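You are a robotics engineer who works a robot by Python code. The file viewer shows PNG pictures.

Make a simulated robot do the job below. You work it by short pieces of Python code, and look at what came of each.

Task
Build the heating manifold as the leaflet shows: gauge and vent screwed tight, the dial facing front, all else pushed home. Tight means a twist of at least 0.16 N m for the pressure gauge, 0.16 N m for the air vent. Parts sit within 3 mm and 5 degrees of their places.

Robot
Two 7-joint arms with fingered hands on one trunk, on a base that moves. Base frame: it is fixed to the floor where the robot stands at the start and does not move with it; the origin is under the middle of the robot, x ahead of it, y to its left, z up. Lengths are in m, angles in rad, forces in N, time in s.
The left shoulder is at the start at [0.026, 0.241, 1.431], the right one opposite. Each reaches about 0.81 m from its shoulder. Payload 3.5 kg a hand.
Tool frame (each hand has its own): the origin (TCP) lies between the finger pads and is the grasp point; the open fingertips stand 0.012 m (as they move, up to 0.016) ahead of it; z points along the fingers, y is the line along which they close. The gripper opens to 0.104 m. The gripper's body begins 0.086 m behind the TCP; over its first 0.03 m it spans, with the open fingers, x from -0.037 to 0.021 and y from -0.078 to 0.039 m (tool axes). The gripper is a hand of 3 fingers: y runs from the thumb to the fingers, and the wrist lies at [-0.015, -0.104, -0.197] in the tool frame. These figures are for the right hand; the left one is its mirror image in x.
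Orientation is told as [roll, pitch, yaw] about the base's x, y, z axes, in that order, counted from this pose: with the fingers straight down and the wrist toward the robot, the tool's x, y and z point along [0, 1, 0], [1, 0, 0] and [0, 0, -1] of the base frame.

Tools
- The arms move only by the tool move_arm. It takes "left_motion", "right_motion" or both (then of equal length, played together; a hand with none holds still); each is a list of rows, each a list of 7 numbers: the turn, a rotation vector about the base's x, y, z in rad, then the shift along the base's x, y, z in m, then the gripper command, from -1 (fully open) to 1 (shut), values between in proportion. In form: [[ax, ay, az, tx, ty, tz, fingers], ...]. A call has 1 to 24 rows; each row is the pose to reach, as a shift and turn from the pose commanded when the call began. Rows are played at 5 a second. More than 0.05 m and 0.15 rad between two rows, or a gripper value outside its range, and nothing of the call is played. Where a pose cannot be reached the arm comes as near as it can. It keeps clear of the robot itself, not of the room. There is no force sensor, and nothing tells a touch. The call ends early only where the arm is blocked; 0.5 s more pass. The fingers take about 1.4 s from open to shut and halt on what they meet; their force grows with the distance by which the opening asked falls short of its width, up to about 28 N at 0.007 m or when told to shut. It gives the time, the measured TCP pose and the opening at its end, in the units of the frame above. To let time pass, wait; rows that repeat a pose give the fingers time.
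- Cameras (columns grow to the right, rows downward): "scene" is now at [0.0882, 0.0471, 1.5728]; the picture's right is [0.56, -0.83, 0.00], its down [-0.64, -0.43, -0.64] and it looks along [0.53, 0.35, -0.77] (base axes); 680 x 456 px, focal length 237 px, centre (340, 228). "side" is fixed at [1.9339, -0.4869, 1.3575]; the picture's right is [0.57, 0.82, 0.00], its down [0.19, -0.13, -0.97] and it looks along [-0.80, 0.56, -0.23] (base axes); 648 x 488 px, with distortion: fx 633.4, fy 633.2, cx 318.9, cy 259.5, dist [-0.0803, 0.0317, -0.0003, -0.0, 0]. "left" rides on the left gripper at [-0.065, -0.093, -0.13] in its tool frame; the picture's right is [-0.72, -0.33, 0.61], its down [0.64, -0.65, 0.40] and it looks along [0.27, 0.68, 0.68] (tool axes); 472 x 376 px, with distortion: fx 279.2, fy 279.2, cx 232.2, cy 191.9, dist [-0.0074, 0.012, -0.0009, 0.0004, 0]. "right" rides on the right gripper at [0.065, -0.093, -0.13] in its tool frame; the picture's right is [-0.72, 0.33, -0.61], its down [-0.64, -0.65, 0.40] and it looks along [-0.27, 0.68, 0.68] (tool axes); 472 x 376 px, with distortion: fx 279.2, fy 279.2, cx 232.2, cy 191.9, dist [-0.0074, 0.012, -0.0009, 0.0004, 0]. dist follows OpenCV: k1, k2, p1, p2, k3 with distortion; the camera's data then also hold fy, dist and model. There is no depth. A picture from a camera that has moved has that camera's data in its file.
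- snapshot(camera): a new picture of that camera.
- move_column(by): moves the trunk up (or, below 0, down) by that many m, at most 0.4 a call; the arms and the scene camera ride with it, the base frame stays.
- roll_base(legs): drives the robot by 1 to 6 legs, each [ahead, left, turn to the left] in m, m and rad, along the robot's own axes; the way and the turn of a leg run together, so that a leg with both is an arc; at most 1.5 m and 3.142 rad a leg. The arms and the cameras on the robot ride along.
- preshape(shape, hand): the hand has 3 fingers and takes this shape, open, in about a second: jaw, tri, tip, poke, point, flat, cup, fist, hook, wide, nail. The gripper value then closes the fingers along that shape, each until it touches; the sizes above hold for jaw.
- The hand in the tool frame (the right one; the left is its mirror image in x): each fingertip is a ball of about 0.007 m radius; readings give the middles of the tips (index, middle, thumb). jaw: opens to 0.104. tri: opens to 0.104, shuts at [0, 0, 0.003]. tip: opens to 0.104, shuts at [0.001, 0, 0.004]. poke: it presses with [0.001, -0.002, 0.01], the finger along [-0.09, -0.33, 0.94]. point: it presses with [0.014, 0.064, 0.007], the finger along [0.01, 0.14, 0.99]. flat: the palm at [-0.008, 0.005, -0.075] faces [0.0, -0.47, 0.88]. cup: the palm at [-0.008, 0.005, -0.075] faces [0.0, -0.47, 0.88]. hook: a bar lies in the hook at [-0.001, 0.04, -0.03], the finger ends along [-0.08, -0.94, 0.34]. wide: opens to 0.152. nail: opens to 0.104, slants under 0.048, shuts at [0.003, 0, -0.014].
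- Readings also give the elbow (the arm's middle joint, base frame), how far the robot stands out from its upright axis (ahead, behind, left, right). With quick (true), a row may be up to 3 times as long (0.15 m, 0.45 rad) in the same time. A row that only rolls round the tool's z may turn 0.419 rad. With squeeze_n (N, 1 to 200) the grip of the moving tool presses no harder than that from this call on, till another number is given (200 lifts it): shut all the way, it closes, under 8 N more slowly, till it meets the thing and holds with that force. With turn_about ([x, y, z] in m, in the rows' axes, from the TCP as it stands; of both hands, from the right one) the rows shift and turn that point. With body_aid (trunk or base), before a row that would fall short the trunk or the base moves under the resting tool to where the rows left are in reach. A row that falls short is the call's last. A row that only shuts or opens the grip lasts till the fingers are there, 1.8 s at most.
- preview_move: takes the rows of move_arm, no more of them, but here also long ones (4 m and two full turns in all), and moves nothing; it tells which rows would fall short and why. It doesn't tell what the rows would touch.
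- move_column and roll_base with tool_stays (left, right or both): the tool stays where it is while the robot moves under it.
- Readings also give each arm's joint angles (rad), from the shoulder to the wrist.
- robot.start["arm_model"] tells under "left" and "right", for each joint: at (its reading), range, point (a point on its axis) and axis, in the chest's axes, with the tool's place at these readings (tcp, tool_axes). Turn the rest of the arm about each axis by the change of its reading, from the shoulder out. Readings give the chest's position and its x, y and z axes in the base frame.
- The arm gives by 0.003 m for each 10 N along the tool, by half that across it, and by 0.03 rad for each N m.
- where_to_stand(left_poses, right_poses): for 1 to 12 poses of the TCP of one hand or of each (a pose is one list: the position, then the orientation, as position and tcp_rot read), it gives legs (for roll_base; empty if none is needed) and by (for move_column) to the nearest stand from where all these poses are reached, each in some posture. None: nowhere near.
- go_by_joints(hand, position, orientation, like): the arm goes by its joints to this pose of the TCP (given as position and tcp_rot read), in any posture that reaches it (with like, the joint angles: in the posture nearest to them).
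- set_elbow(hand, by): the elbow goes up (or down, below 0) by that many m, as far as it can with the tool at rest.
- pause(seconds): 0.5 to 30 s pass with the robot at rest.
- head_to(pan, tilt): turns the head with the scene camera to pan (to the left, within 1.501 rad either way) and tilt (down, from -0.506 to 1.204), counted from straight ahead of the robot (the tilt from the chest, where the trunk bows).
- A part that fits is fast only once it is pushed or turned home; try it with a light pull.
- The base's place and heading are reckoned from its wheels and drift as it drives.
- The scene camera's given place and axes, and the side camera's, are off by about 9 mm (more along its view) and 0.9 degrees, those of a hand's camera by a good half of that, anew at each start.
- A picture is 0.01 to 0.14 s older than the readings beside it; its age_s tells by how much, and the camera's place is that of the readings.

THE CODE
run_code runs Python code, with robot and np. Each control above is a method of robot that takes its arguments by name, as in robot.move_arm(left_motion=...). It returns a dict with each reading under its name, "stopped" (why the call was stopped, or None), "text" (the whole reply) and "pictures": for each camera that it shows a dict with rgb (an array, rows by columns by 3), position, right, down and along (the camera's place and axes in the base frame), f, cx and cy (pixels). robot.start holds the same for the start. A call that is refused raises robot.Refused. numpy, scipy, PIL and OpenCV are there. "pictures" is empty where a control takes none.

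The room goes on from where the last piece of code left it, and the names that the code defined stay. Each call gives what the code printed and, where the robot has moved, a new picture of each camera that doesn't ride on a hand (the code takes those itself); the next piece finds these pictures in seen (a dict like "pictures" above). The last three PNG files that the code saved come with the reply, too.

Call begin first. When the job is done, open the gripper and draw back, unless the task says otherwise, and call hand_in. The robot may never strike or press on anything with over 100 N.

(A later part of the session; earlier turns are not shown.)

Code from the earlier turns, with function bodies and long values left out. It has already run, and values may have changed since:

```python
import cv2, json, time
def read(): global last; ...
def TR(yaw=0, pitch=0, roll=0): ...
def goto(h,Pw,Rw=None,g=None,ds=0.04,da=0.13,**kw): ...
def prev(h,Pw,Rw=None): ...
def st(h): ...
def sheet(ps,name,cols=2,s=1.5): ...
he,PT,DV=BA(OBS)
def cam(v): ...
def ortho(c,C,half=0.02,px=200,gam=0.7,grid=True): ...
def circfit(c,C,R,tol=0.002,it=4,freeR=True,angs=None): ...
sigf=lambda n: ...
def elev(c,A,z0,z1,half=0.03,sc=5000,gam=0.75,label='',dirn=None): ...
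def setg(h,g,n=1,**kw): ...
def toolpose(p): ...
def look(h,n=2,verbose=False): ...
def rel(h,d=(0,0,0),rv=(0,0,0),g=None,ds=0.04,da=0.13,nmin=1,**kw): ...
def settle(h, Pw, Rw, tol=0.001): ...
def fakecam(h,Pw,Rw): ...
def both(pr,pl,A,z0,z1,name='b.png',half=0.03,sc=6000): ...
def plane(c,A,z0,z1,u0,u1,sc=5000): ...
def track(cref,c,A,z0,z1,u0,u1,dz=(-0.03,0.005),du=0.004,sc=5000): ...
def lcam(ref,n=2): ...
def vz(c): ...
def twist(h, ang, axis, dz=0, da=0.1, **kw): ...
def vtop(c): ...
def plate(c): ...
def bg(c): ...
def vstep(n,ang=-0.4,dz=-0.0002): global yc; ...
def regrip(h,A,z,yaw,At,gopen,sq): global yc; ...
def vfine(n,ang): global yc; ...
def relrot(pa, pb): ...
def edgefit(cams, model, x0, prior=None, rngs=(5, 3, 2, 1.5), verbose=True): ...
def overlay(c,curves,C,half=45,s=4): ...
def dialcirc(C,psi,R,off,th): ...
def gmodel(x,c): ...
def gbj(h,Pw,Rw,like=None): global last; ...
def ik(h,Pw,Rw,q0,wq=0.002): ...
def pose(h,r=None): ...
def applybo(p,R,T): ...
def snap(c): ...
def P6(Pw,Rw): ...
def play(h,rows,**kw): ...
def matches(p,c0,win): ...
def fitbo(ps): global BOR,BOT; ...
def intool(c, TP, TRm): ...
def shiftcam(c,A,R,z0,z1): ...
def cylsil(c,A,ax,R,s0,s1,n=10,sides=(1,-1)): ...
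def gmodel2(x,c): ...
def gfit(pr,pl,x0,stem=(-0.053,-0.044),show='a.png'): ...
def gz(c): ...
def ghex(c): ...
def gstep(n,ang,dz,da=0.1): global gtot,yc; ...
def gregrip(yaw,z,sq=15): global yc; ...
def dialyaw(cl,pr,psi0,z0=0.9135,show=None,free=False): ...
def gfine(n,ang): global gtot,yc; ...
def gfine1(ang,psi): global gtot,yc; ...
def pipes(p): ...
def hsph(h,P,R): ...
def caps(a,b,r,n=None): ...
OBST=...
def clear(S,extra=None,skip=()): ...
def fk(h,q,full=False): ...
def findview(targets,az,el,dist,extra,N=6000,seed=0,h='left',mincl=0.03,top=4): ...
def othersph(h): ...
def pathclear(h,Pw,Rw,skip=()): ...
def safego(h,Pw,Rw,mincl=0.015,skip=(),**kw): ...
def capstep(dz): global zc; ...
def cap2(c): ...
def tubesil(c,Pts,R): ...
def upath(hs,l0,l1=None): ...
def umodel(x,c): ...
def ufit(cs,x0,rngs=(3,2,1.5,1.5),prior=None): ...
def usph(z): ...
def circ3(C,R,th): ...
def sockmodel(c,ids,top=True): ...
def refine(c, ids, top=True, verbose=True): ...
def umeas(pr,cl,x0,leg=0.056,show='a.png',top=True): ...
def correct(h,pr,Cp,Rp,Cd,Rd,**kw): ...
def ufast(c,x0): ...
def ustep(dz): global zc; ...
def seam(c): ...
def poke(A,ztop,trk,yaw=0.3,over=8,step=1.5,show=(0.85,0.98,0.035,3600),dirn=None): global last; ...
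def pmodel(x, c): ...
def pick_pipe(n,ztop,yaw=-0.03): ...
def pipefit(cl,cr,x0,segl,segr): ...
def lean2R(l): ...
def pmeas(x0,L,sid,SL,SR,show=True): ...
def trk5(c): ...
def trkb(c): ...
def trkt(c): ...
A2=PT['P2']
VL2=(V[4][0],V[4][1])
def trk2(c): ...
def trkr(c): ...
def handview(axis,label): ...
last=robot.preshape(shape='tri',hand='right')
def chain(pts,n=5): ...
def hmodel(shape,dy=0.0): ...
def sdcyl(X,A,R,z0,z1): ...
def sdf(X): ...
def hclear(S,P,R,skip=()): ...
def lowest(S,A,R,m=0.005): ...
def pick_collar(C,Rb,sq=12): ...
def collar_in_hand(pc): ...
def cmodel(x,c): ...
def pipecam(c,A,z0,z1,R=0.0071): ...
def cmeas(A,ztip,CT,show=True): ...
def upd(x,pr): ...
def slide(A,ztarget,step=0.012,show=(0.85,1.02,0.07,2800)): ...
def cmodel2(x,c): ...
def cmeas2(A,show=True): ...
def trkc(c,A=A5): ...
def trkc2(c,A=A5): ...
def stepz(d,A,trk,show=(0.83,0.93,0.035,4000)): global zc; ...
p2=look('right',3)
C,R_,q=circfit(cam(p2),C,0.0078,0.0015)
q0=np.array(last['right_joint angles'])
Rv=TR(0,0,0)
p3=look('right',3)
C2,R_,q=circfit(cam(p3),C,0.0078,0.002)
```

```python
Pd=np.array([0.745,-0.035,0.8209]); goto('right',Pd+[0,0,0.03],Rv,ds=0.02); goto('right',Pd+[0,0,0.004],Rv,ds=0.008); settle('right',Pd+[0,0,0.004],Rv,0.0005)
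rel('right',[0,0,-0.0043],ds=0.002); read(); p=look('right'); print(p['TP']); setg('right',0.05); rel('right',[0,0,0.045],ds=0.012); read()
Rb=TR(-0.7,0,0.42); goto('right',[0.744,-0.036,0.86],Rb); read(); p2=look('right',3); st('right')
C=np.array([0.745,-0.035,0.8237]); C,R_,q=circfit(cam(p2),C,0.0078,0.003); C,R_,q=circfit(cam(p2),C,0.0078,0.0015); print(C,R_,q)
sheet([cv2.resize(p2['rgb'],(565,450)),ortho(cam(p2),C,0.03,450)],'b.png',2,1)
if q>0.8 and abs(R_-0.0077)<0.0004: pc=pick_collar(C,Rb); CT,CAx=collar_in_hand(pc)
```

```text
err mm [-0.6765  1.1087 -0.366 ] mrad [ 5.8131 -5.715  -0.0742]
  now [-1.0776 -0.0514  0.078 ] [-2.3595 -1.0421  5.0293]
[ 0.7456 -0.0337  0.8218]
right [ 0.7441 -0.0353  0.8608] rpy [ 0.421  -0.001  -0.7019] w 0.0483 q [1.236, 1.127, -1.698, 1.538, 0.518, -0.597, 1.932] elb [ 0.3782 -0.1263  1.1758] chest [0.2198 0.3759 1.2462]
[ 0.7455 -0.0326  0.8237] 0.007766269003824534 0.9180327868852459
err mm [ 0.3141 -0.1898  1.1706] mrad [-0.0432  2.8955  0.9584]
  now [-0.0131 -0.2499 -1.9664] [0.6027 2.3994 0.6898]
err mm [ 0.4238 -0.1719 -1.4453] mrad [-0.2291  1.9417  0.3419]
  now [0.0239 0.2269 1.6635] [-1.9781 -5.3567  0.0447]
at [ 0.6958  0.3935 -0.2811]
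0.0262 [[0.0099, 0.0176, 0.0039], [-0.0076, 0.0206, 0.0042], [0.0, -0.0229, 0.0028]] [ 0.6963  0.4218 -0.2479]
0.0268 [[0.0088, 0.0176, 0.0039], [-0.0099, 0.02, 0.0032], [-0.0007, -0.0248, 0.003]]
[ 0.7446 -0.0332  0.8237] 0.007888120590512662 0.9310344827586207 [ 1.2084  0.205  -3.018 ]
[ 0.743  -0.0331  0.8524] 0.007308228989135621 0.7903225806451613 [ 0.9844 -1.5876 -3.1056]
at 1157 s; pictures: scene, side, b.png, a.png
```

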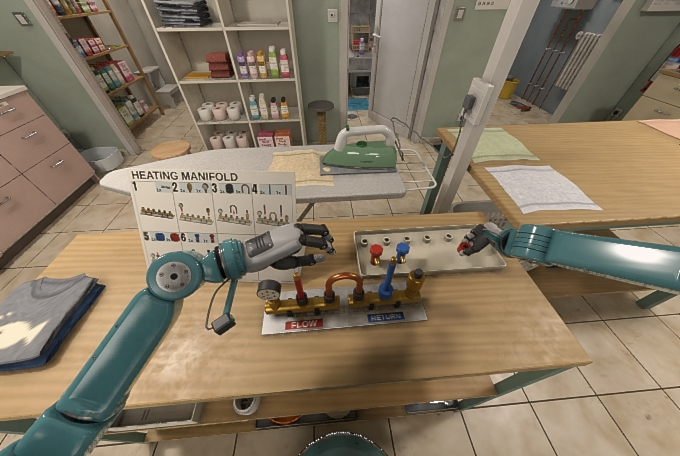

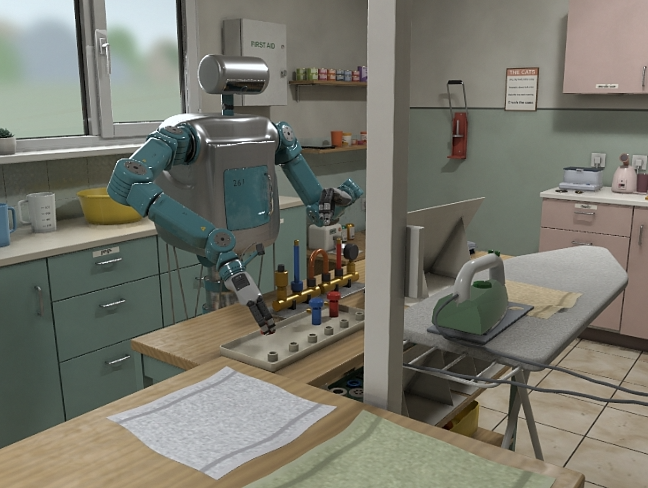

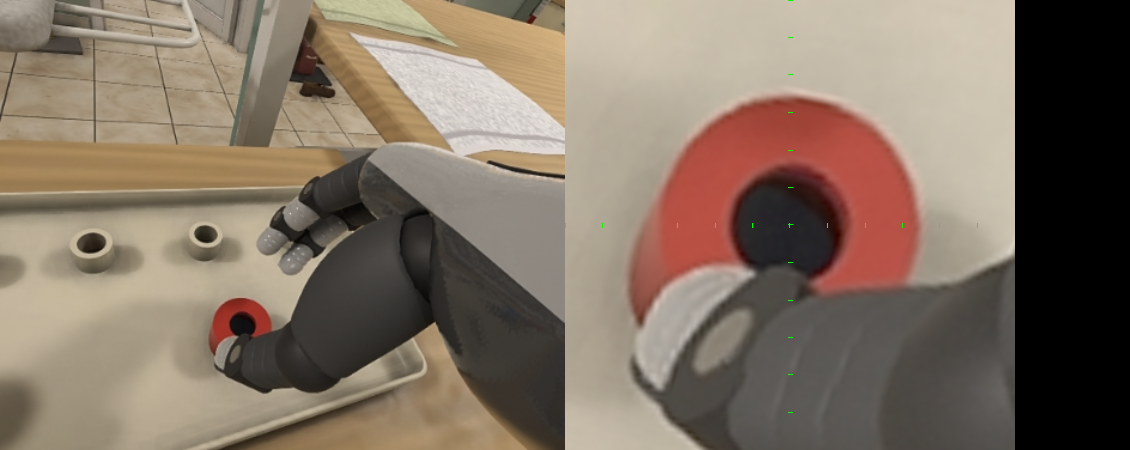

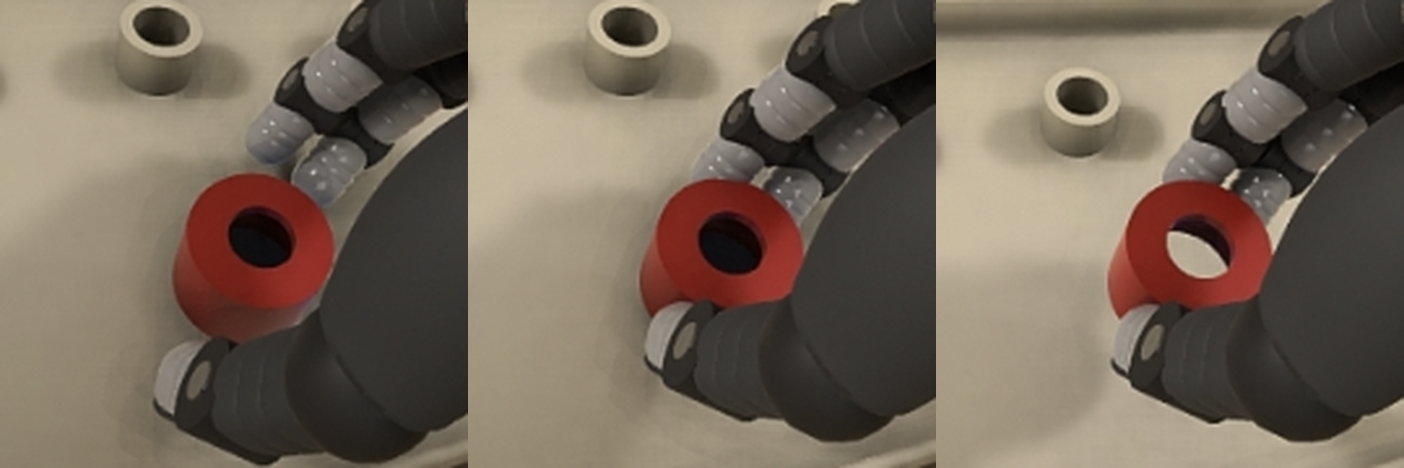

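```python
rel('right',[0,0,0.10],ds=0.025); read()
ok=safego('left',[0.62,0.58,1.02],TR(*VL2[1])); print(ok)
if ok: print(safego('left',VL2[0],TR(*VL2[1]),ds=0.025))
R2_=TR(0.25,0,0.39)
print(safego('right',[0.73,0.02,1.05],TR(-0.2,0,0.4),ds=0.03))
print(safego('right',[0.70,0.30,1.06],TR(0.2,0,0.4),ds=0.03))
Pt=np.r_[A2[:2],1.02]-R2_@CT
print(safego('right',Pt+[0,0,0.02],R2_,ds=0.03))
print(safego('right',Pt-[0,0,0.02],R2_,ds=0.01,skip=('rp',)))
read(); st('right'); st('left'); REF=look('left',4); cl,o=pipecam(cam(REF),A2,0.925,0.948); print(o); CLPOS=cl['position']
x,pr,cl,cr=cmeas(A2,0.9645,CT); sheet([REF['rgb'],pr['rgb']],'b.png',2,1.6)
```

```text
True
True
True
True
True
True
right [0.6269 0.4312 0.9953] rpy [0.39   0.004  0.2521] w 0.0242 q [1.552, 0.407, -1.693, 1.981, 0.766, -1.03, 1.681] elb [0.527  0.042  1.2089] chest [0.2189 0.3771 1.2472]
left [0.6345 0.5779 0.9209] rpy [-0.08   -0.808  -0.6389] w 0.0102 q [-0.155, 0.529, -0.009, 1.944, 1.737, -0.538, -1.182] elb [0.2068 0.7673 0.9879] chest [0.2189 0.3771 1.2472]
7.806255641895632e-18
fit [0.626  0.4323 1.0006 0.011  0.0087] inl 0.89 sd [0.0001 0.0001 0.0002 0.0111 0.0103]
top-tip mm [-1.7  1.8 36.1] pred [-1.7  0.5 34.6] lean [0.011 0.009] [-0.007  0.026] rcam pipe off 0.2
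at 1171 s; pictures: scene, side, a.png, b.png
```

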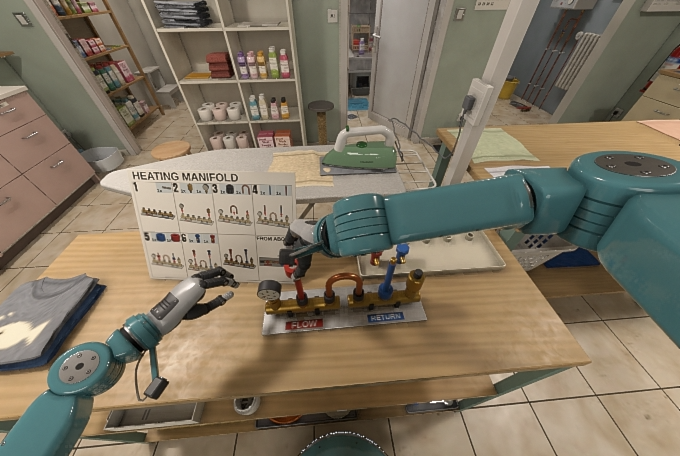

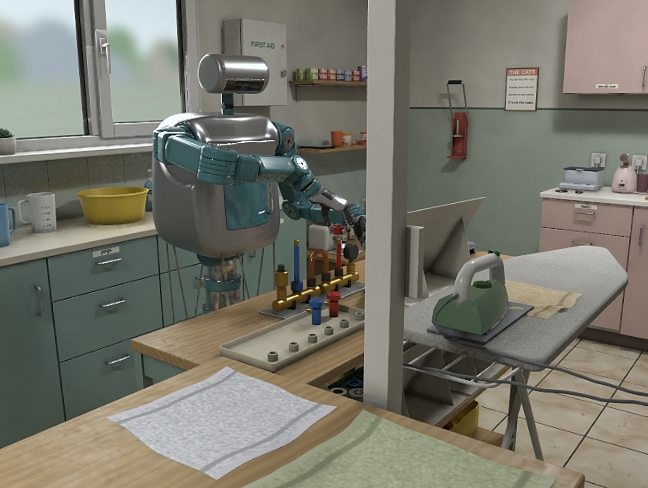

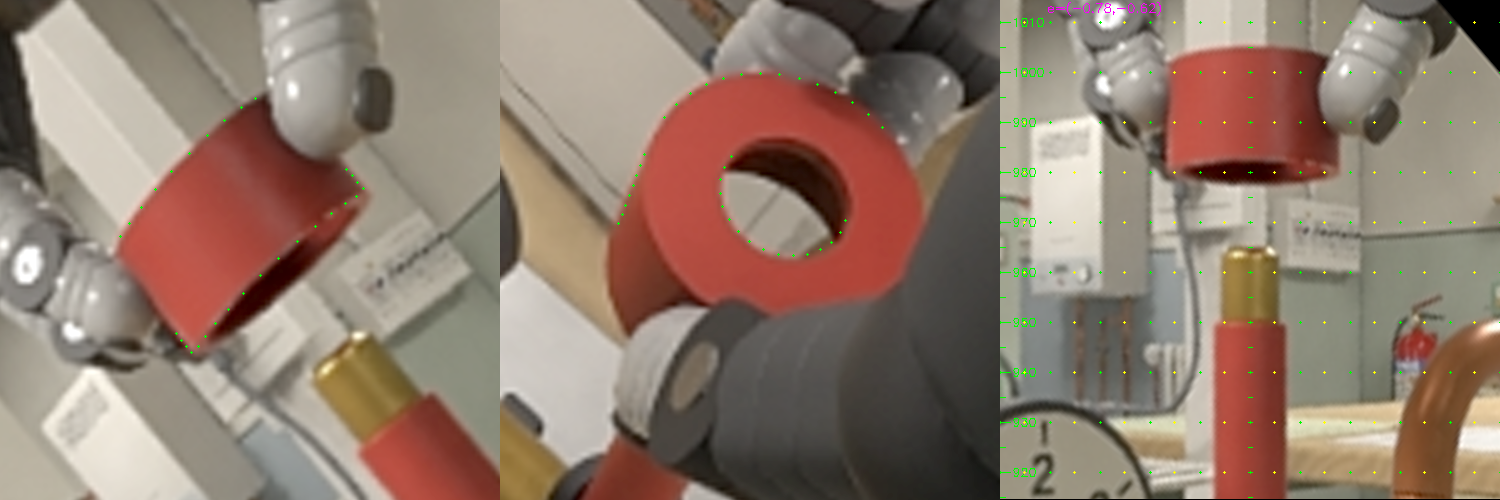

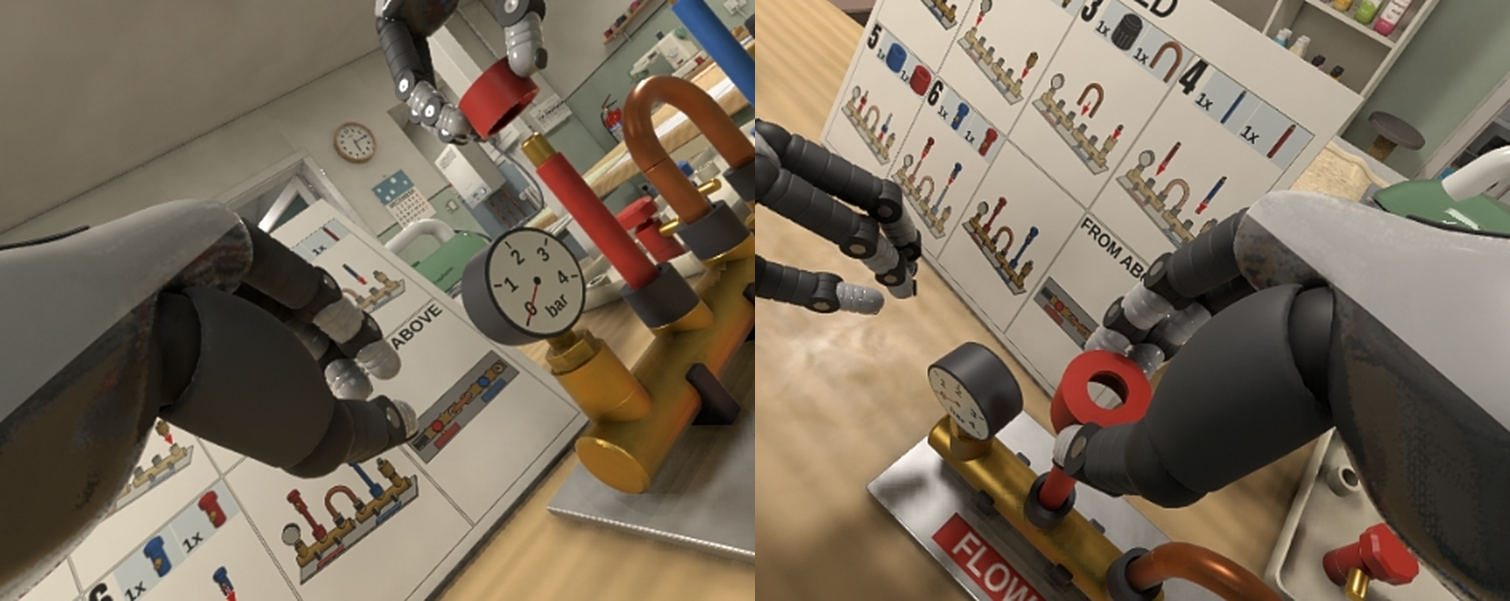

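```python
CT,CAx=upd(x,pr); print(CT*1000,CAx)
rel('right',np.r_[A2[:2],0.9645+0.009]-x[:3],ds=0.006); x,pr,cl,cr=cmeas(A2,0.9645,CT,show=False)
d=np.array(A2[:2])-x[:2]
if np.linalg.norm(d)>0.0012: rel('right',[d[0]*0.8,d[1]*0.8,-0.002]); x,pr,cl,cr=cmeas(A2,0.9645,CT,show=False); d=np.array(A2[:2])-x[:2]
rel('right',[d[0]*0.7,d[1]*0.7,-0.003]); rel('right',[0,0,0.9645-0.001-(x[2]-0.003)],ds=0.003); x,pr,cl,cr=cmeas(A2,0.9645,CT,show=False)
if x[2]<0.9655:
    d=np.array(A2[:2])-x[:2]; rel('right',[d[0]*0.6,d[1]*0.6,0.9555-x[2]],ds=0.003); x,pr,cl,cr=cmeas(A2,0.9645,CT)
```

```text
[ 2.7392 -1.2705 -3.9895] [ 0.3843  0.0076 -0.9232]
fit [ 0.6278  0.4297  0.9747  0.0093 -0.0374] inl 0.89 sd [0.0001 0.0001 0.0002 0.0094 0.0081]
top-tip mm [ 0.1 -0.8 10.2] pred [-0.3  0.2  9.9] lean [ 0.009 -0.037] [0.009 0.008] rcam pipe off 0.05
fit [ 0.6284  0.4274  0.9635  0.0005 -0.0573] inl 0.81 sd [0.0001 0.0001 0.0002 0.0093 0.009 ]
top-tip mm [ 0.6 -3.  -1. ] pred [-0.4  0.2 -1.1] lean [ 0.001 -0.057] [0.01  0.009] rcam pipe off -2.25
fit [ 0.6279  0.4351  0.9558  0.014  -0.0256] inl 0.77 sd [0.0002 0.0001 0.0002 0.0094 0.0125]
top-tip mm [ 0.1  4.6 -8.7] pred [ 0.4  3.4 -9.2] lean [ 0.014 -0.026] [0.01  0.009] rcam pipe off 2.35
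at 1176 s; pictures: scene, side, a.png
```

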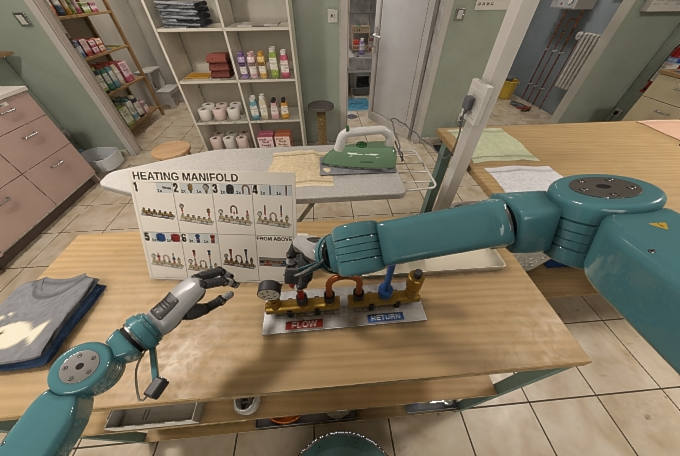

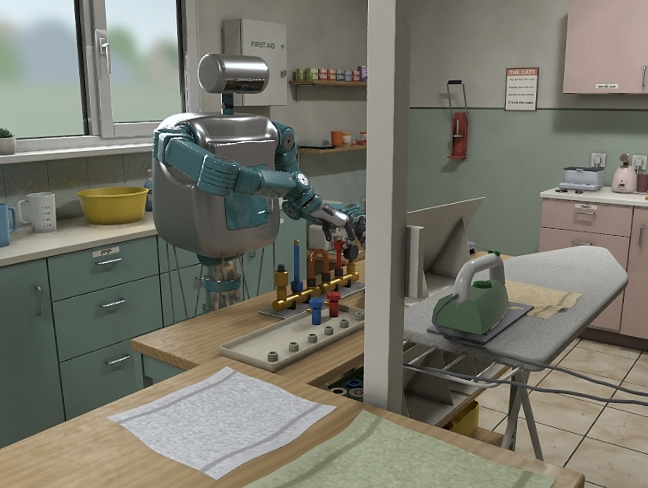

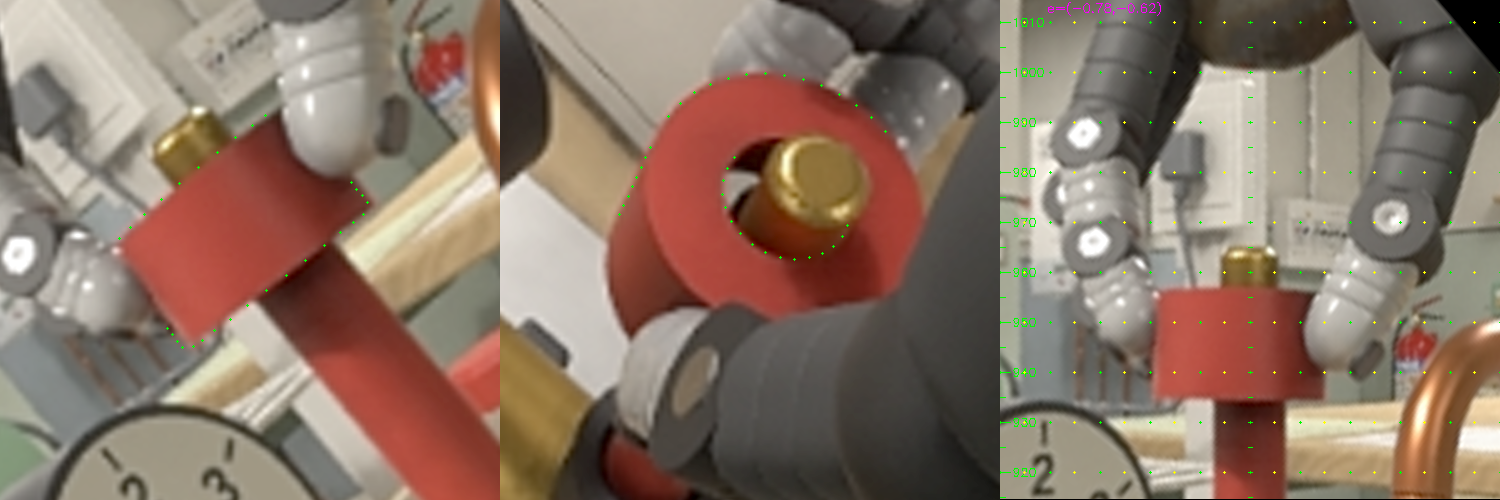

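```python
def cmeas(A,ztip,CT,show=True):
    read(); pr=look('right',3); cl=lcam(REF,3); cl['position']=CLPOS; cr=cam(pr); cl=dict(cl,kind='L'); cr=dict(cr,kind='R')
    x0=np.r_[pr['TP']+pr['TR']@CT,(pr['TR']@CAx)[:2]]
    x=edgefit([cl,cr],cmodel,x0,prior=[0.002]*3+[0.05]*2,rngs=(3,2,1.5,1.2),verbose=False)
    print('top-tip mm',((x[:3]-np.r_[A[:2],ztip])*1000).round(1),'pred',((x0[:3]-np.r_[A[:2],ztip])*1000).round(1),'lean',x[3:].round(3),x0[3:].round(3))
    if show: sheet([overlay(c,cmodel(x,c),x[:3]-[0,0,0.015],half=50,s=5) for c in (cl,cr)]+[elev(cl,A,ztip-0.05,ztip+0.05,0.05,5000)],'a.png',3,1)
    return x,pr,cl,cr
rel('right',[-0.0003,-0.003,0]); x,pr,cl,cr=cmeas(A2,0.9645,CT)
```

```text
top-tip mm [-0.5 -1.5 -8.9] pred [-0.9 -0.5 -9.3] lean [ 0.017 -0.033] [0.01  0.009]
at 1177 s; pictures: scene, side, a.png
```

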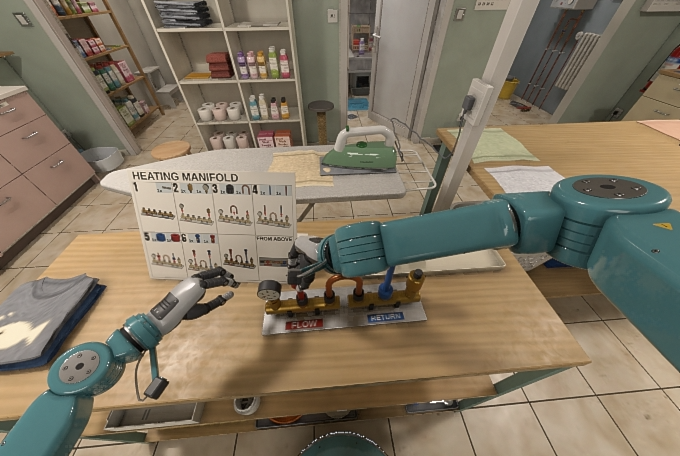

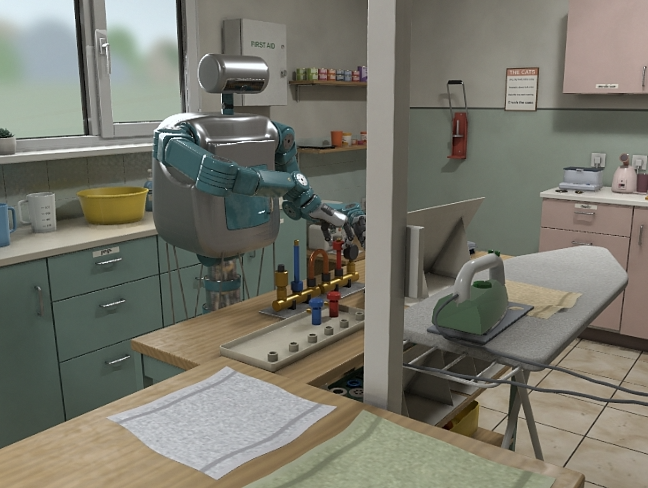

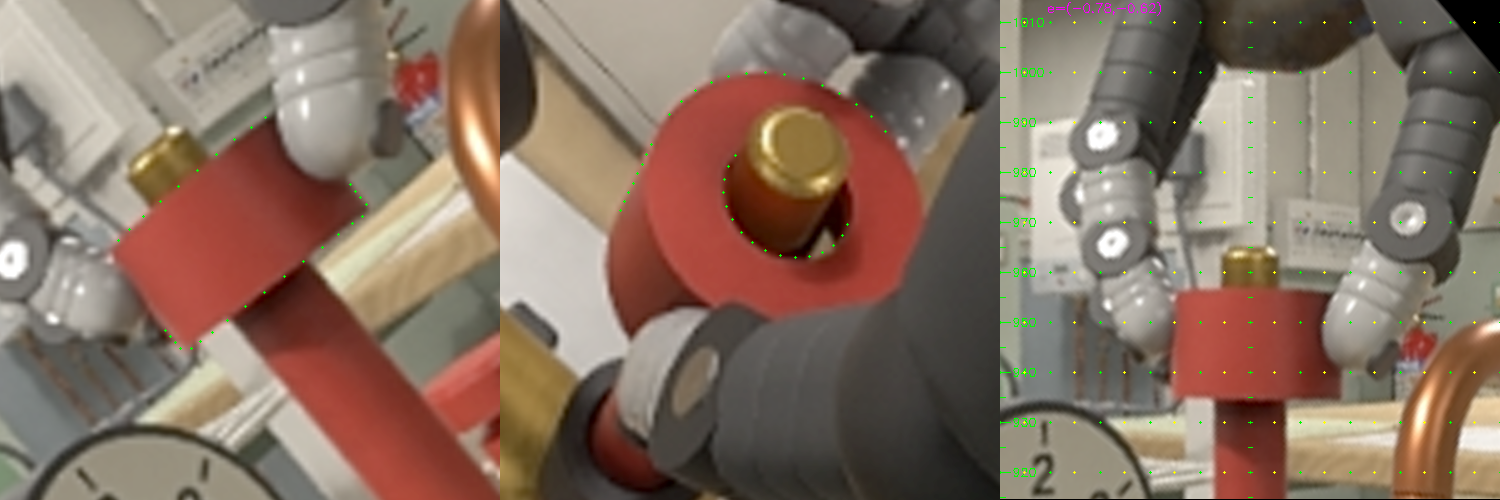

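```python
for k in range(3):
    d=np.array(A2[:2])-x[:2]
    if np.linalg.norm(d)<0.00055: break
    rel('right',[d[0]*0.8,d[1]*0.8,0]); x,pr,cl,cr=cmeas(A2,0.9645,CT,show=False)
CT,CAx=upd(x,pr); z0=x[2]; zc=0
for k in range(4):
    d=np.array(A2[:2])-x[:2]; d=np.clip(d*0.6,-0.0008,0.0008) if np.linalg.norm(d)>0.0004 else d*0
    rel('right',[d[0],d[1],-0.0025]); zc-=0.0025; x,pr,cl,cr=cmeas(A2,0.9645,CT,show=True); print('   lag',round((x[2]-z0-zc)*1000,1))
    if x[2]-z0-zc>0.002: break
```

```text
top-tip mm [ 0.6 -0.4 -9.9] pred [  0.2   1.1 -10.3] lean [ 0.023 -0.043] [0.009 0.009]
top-tip mm [ 0.6 -0.5 -8.9] pred [ 0.2  1.  -9.3] lean [ 0.019 -0.044] [0.009 0.009]
top-tip mm [-0.5  0.9 -8.8] pred [-0.7  2.1 -9.3] lean [ 0.018 -0.039] [0.009 0.008]
top-tip mm [  0.3  -0.1 -10.9] pred [  0.4  -0.2 -10.8] lean [ 0.022 -0.036] [ 0.018 -0.038]
   lag 0.4
top-tip mm [  0.2  -0.2 -13.2] pred [  0.4  -0.2 -13.3] lean [ 0.018 -0.037] [ 0.018 -0.039]
   lag 0.5
top-tip mm [ -0.4  -0.3 -16.1] pred [ -0.4  -0.2 -16.3] lean [ 0.021 -0.042] [ 0.018 -0.039]
   lag 0.1
top-tip mm [  0.5  -0.5 -18.5] pred [  0.6  -0.3 -18.3] lean [ 0.012 -0.042] [ 0.019 -0.039]
   lag 0.3
at 1184 s; pictures: scene, side, a.png
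```

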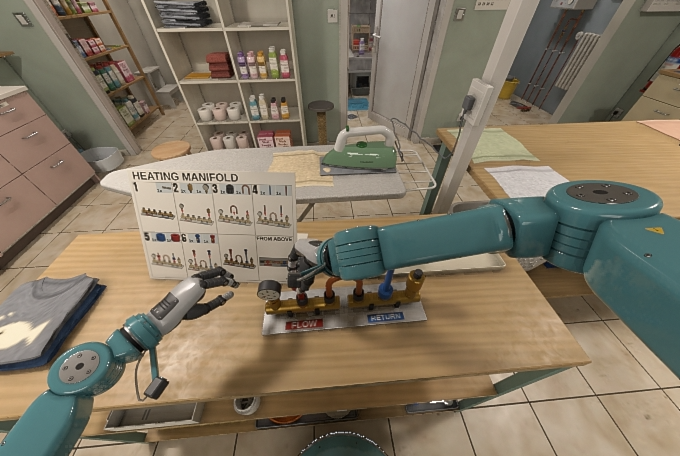

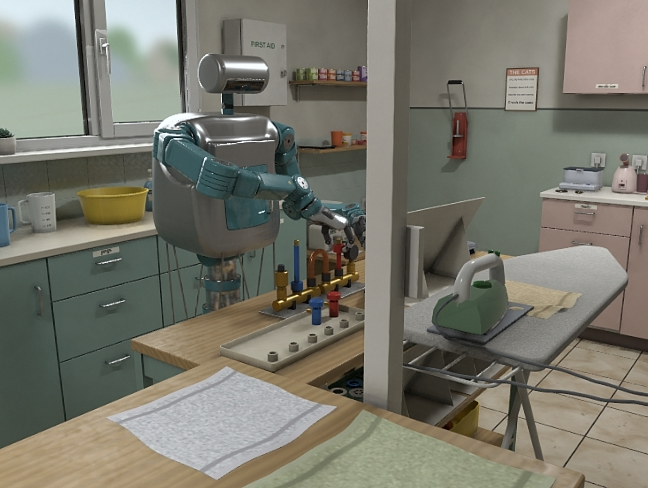

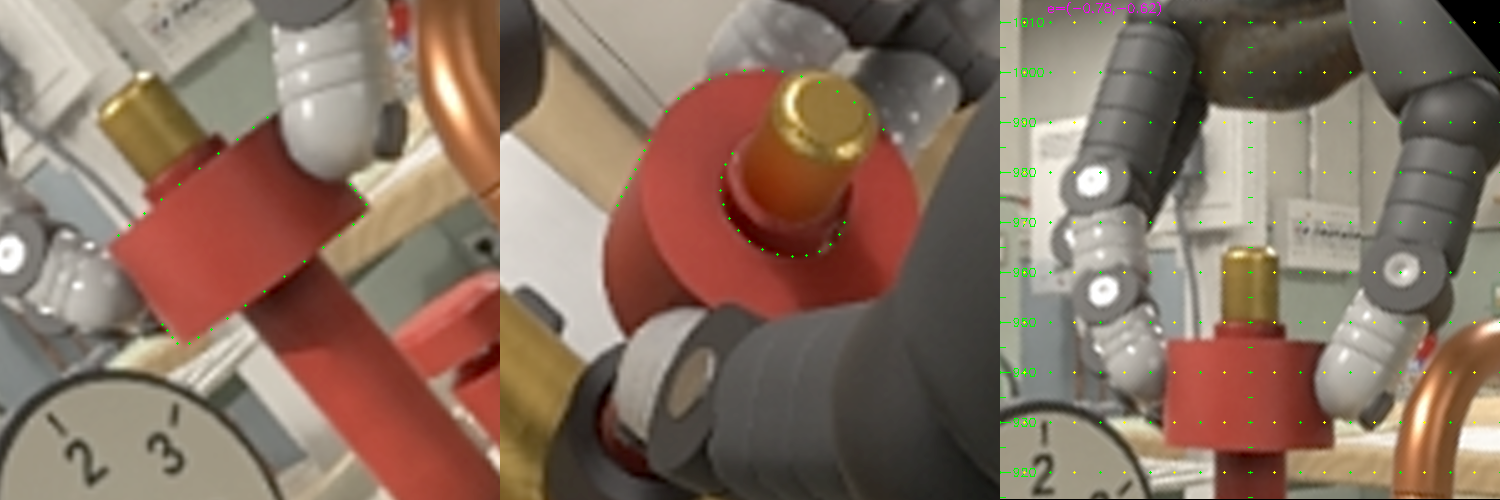

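```python
l0=(pr['TR']@CAx)[:2]
correct('right',pr,x[:3],lean2R(l0),np.r_[A2[:2],x[2]-0.005],lean2R(l0*0.4))
log,p=slide(A2,0.898,step=0.009)
x,pr,cl,cr=cmeas2(A2); sheet([pr['rgb'],cl['rgb']],'b.png',2,1.6)
```

```text
correct [-0.4216  0.3886 -5.0026] [-23.5158 -11.5455  -0.    ]
top [0.6277 0.4313 0.9411] off [-0.   0.8] roll [ 0.367 -0.006  0.25 ] w 0.0259 None
top [0.6272 0.4308 0.9308] off [-0.6  0.3] roll [ 0.366 -0.005  0.25 ] w 0.0257 None
top [0.6272 0.4308 0.9229] off [-0.5  0.3] roll [ 0.366 -0.006  0.25 ] w 0.0257 None
top [0.6284 0.4298 0.9136] off [ 0.7 -0.6] roll [ 0.366 -0.005  0.25 ] w 0.0257 None
top [0.6269 0.43   0.9043] off [-0.8 -0.4] roll [ 0.367 -0.006  0.25 ] w 0.0258 None
top [0.6273 0.4312 0.8988] off [-0.4  0.7] roll [ 0.366 -0.005  0.25 ] w 0.0267 None
top [-0.2  0.3 26.9] pred [-0.4  0.7 26.9] bottom [0.2 1.8 6. ] lean [-0.019 -0.072] [ 0.004 -0.02 ]
at 1192 s; pictures: scene, side, a.png, b.png
```

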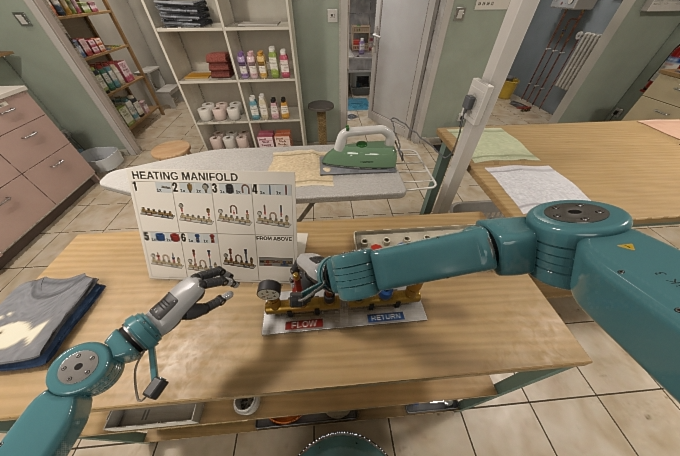

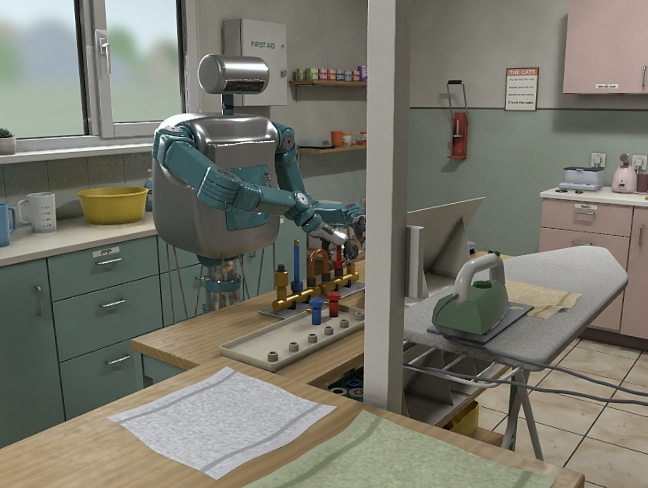

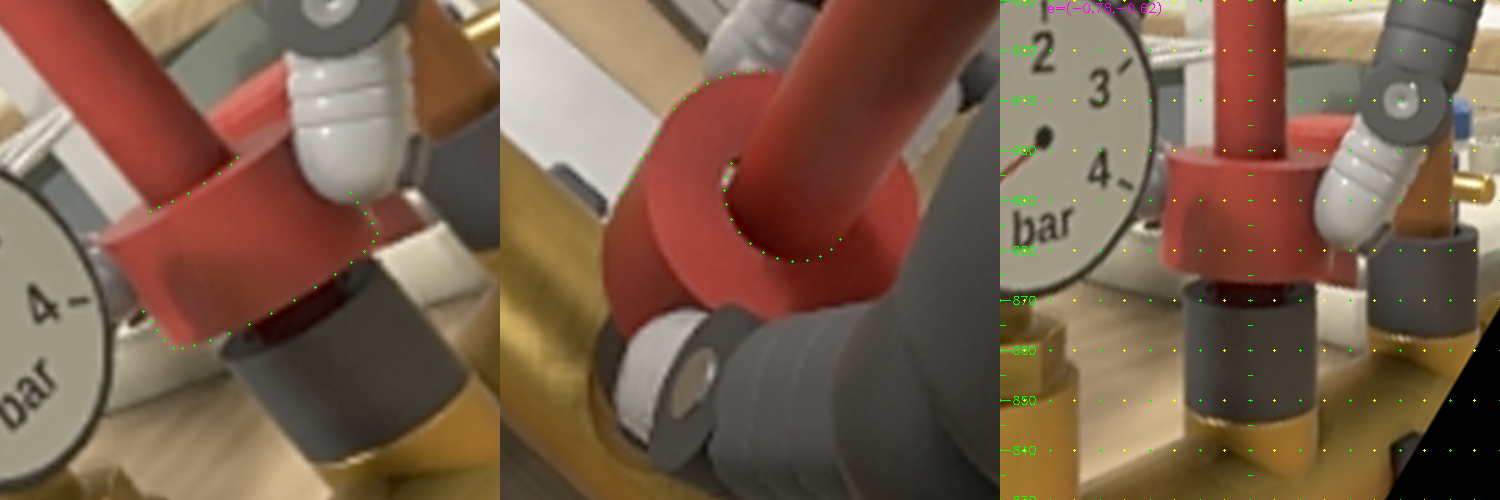

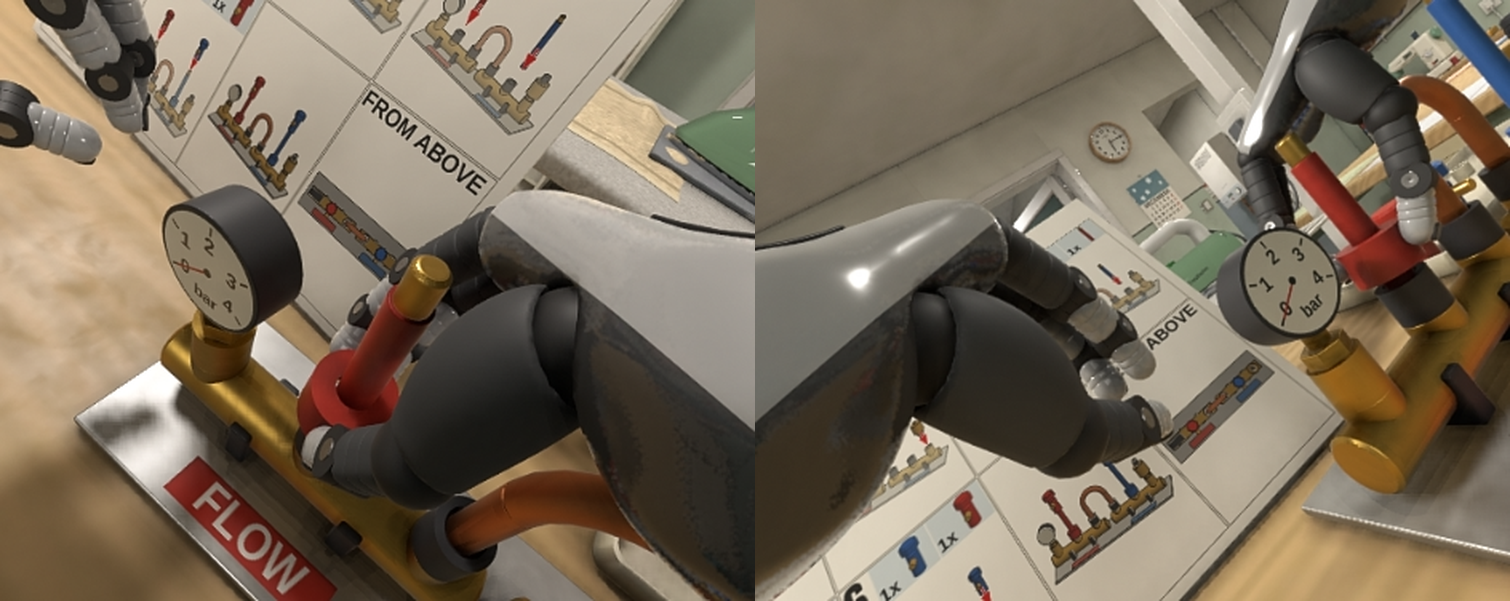

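```python
correct('right',pr,x[:3],lean2R([-0.01,-0.02]),np.r_[A2[0],A2[1]-0.0004,x[2]-0.002],np.eye(3))
x,pr,cl,cr=cmeas2(A2,False); c0=cl; z0=pr['TP'][2]; zc=0; P0=pr['TP'].copy(); log=[]
def trkc(c,A=A2): return track(c0,c,A,x[2]-0.024,x[2]+0.002,-0.016,0.020,dz=(-0.03,0.005))
for k in range(12):
    hz,p=stepz(-2.5,A2,trkc)
    if hz-zc>2.2: break
print('top',(p['TP']+p['TR']@CT)[2]); sheet(log[-5:],'a.png',5,1); sheet([p['rgb']],'b.png',1,1.6)
```

```text
correct [ 0.1692 -0.7614 -2.0281] [-19.995    9.9975   0.    ]
top [-0.5 -0.  24.6] pred [-0.5  0.2 24.6] bottom [-1.   1.2  3.6] lean [ 0.024 -0.061] [0.015 0.006]
-2.5 hand [ 1.4  0.1 -2.2] part [-1.   -2.    0.92] [0.345 0.012 0.25 ] 0.0259
-5.0 hand [ 0.6 -0.1 -4.4] part [-0.4  -4.6   0.88] [0.344 0.012 0.25 ] 0.0259
-7.5 hand [ 0.6 -0.3 -7.7] part [-0.2  -7.6   0.88] [0.344 0.011 0.25 ] 0.0259
-10.0 hand [ 0.4 -0.8 -9.7] part [ 0.2  -9.8   0.89] [0.344 0.012 0.25 ] 0.0259
-12.5 hand [  0.4  -0.7 -12.7] part [  0.2  -13.2    0.92] [0.345 0.012 0.25 ] 0.0253
-15.0 hand [  0.4  -1.  -15.4] part [  0.4  -16.     0.91] [0.345 0.012 0.251] 0.025
-17.5 hand [  0.5  -1.1 -17.8] part [  0.6  -17.8    0.88] [0.345 0.011 0.251] 0.0254
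-20.0 hand [  0.5  -0.8 -19. ] part [  0.4  -19.4    0.87] [0.344 0.012 0.25 ] 0.0254
-22.5 hand [  0.7  -0.5 -20.9] part [  0.   -20.4    0.84] [0.345 0.01  0.25 ] 0.025
-25.0 hand [  0.9  -0.4 -21.3] part [ -0.2  -20.8    0.85] [0.346 0.009 0.251] 0.025
top 0.8752391417847794
at 1204 s; pictures: scene, side, a.png, b.png
```

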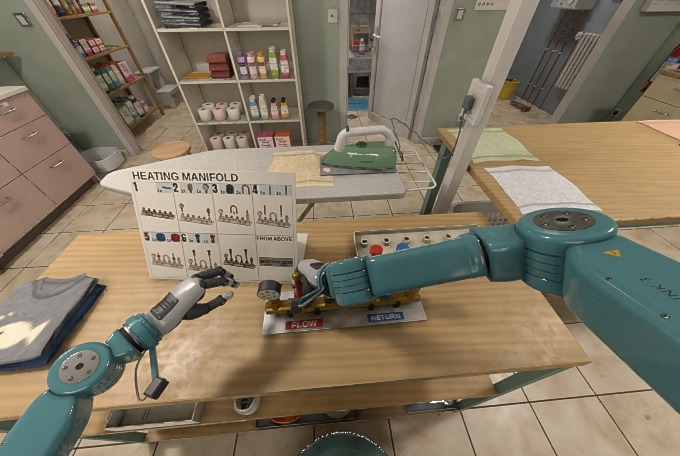

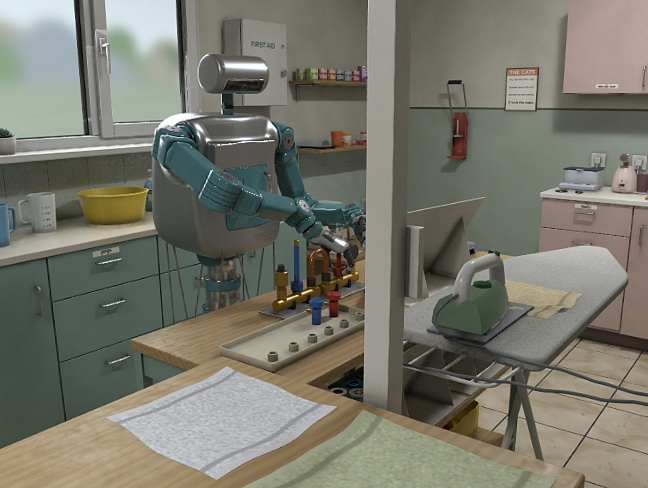

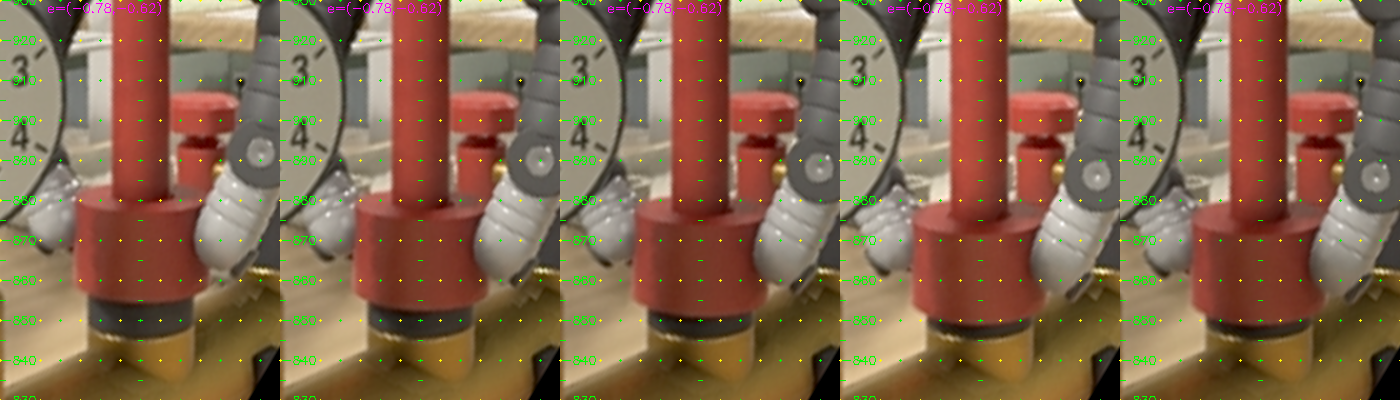

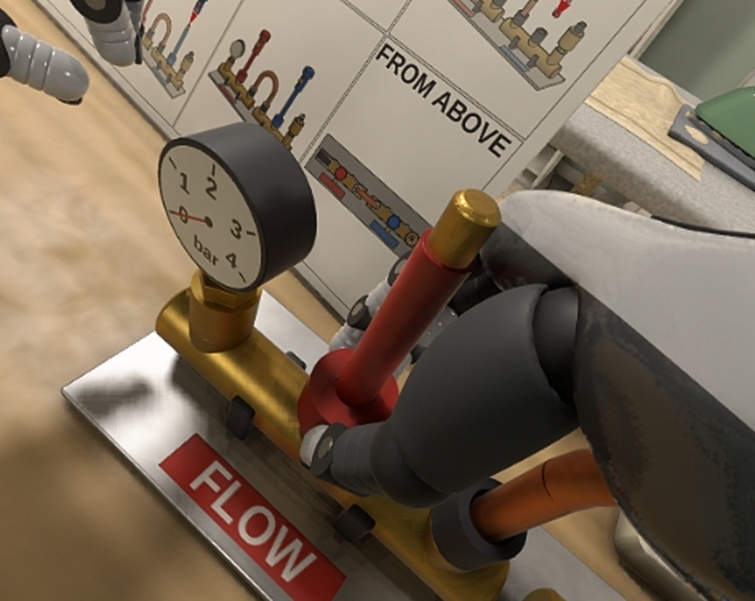

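```python
rel('right',[0,0,0.002]); zc+=2; setg('right',1,n=2,squeeze_n=20); read(); c2=lcam(REF,3); c2['position']=CLPOS
def trkc2(c,A=A2): return track(c2,c,A,0.847,0.881,-0.018,0.010,dz=(-0.006,0.006))
log=[elev(c2,A2,0.83,0.93,0.035,4000)]
for k in range(5):
    hz,p=stepz(-1.5,A2,trkc2)
    if hz-zc>6.5 or hz<-24.5: break
l1=log[-1]
if hz>-24.5:
    for d in (4,hz-zc-4+0.7,1.3,1.3,0.8): hz2,p=stepz(d,A2,trkc2)
sheet([log[0],l1]+log[-3:],'a.png',5,1)
```

```text
-24.5 hand [  0.8  -0.1 -21.8] part [0.   0.   0.99] [0.346 0.007 0.251] 0.0251
-26.0 hand [  1.   0. -22.] part [-0.2  -0.2   0.99] [0.348 0.008 0.252] 0.0256
-27.5 hand [  1.    0.  -22.3] part [-0.2  -0.2   0.99] [0.348 0.006 0.252] 0.0257
-29.0 hand [  1.   -0.1 -22.3] part [-0.4  -0.2   0.99] [0.349 0.005 0.253] 0.0256
-25.0 hand [  0.9  -0.1 -22. ] part [ 0.   -0.2   0.99] [0.347 0.007 0.251] 0.0255
-21.6 hand [  0.6  -0.3 -21.2] part [0. 0. 1.] [0.344 0.009 0.249] 0.0252
-20.3 hand [  0.5  -0.1 -21. ] part [0.2  0.   0.99] [0.344 0.009 0.249] 0.0256
-19.0 hand [  0.3  -0.6 -20.5] part [0.4  0.4  0.98] [0.344 0.011 0.249] 0.0244
-18.2 hand [  0.6  -0.4 -20.3] part [0.2  0.2  0.98] [0.344 0.012 0.25 ] 0.0238
at 1214 s; pictures: scene, side, a.png
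```

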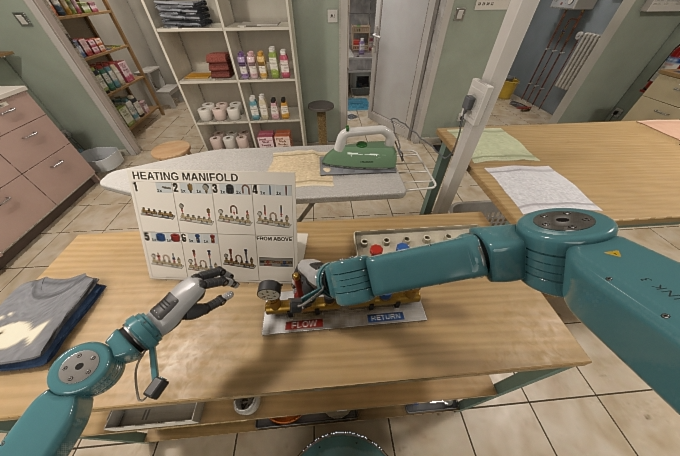

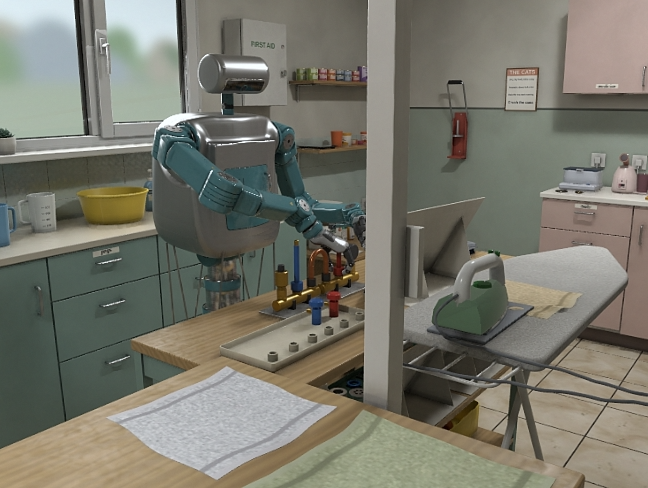

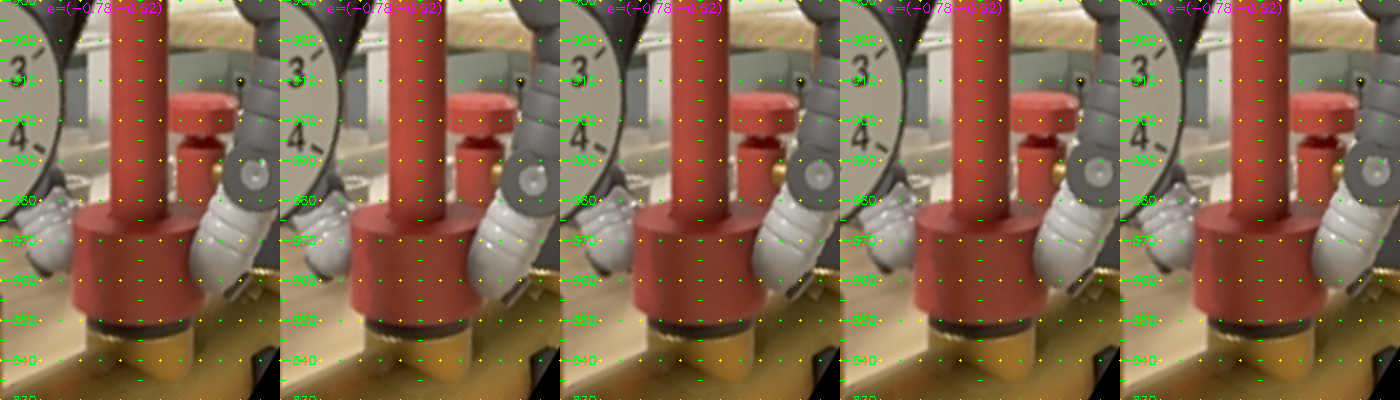

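```python
rel('right',[0,0,-0.003]); setg('right',0.22); read()
rel('right',[0,0,0.06],ds=0.008); rel('right',[0,0,0.11],ds=0.02); read(); c=lcam(REF,3); c['position']=CLPOS; print(trkc2(c))
im0=elev(c,A2,0.82,0.98,0.04,4000)
OBST['rcol']=caps(np.r_[A2[:2],0.86],np.r_[A2[:2],0.865],0.02)
print(PT['bv'],PT['rv'])
print(safego('right',[0.76,0.28,1.05],TR(0.2)))
VV=[]
for P_,R_ in (([0.80,0.22,0.93],TR(0.0)),([0.80,0.14,0.92],TR(0.0)),([0.79,0.17,0.93],TR(1.2))):
    if safego('right',P_,R_): read(); VV.append(look('right',3))
sheet([p['rgb'] for p in VV],'a.png',3,1.2); sheet([im0],'b.png',1,1)
```

```text
[0.2  0.2  0.96]
[0.7525 0.1519 0.8642] [0.7532 0.2266 0.8639]
True
at 1228 s; pictures: scene, side, a.png, b.png
```

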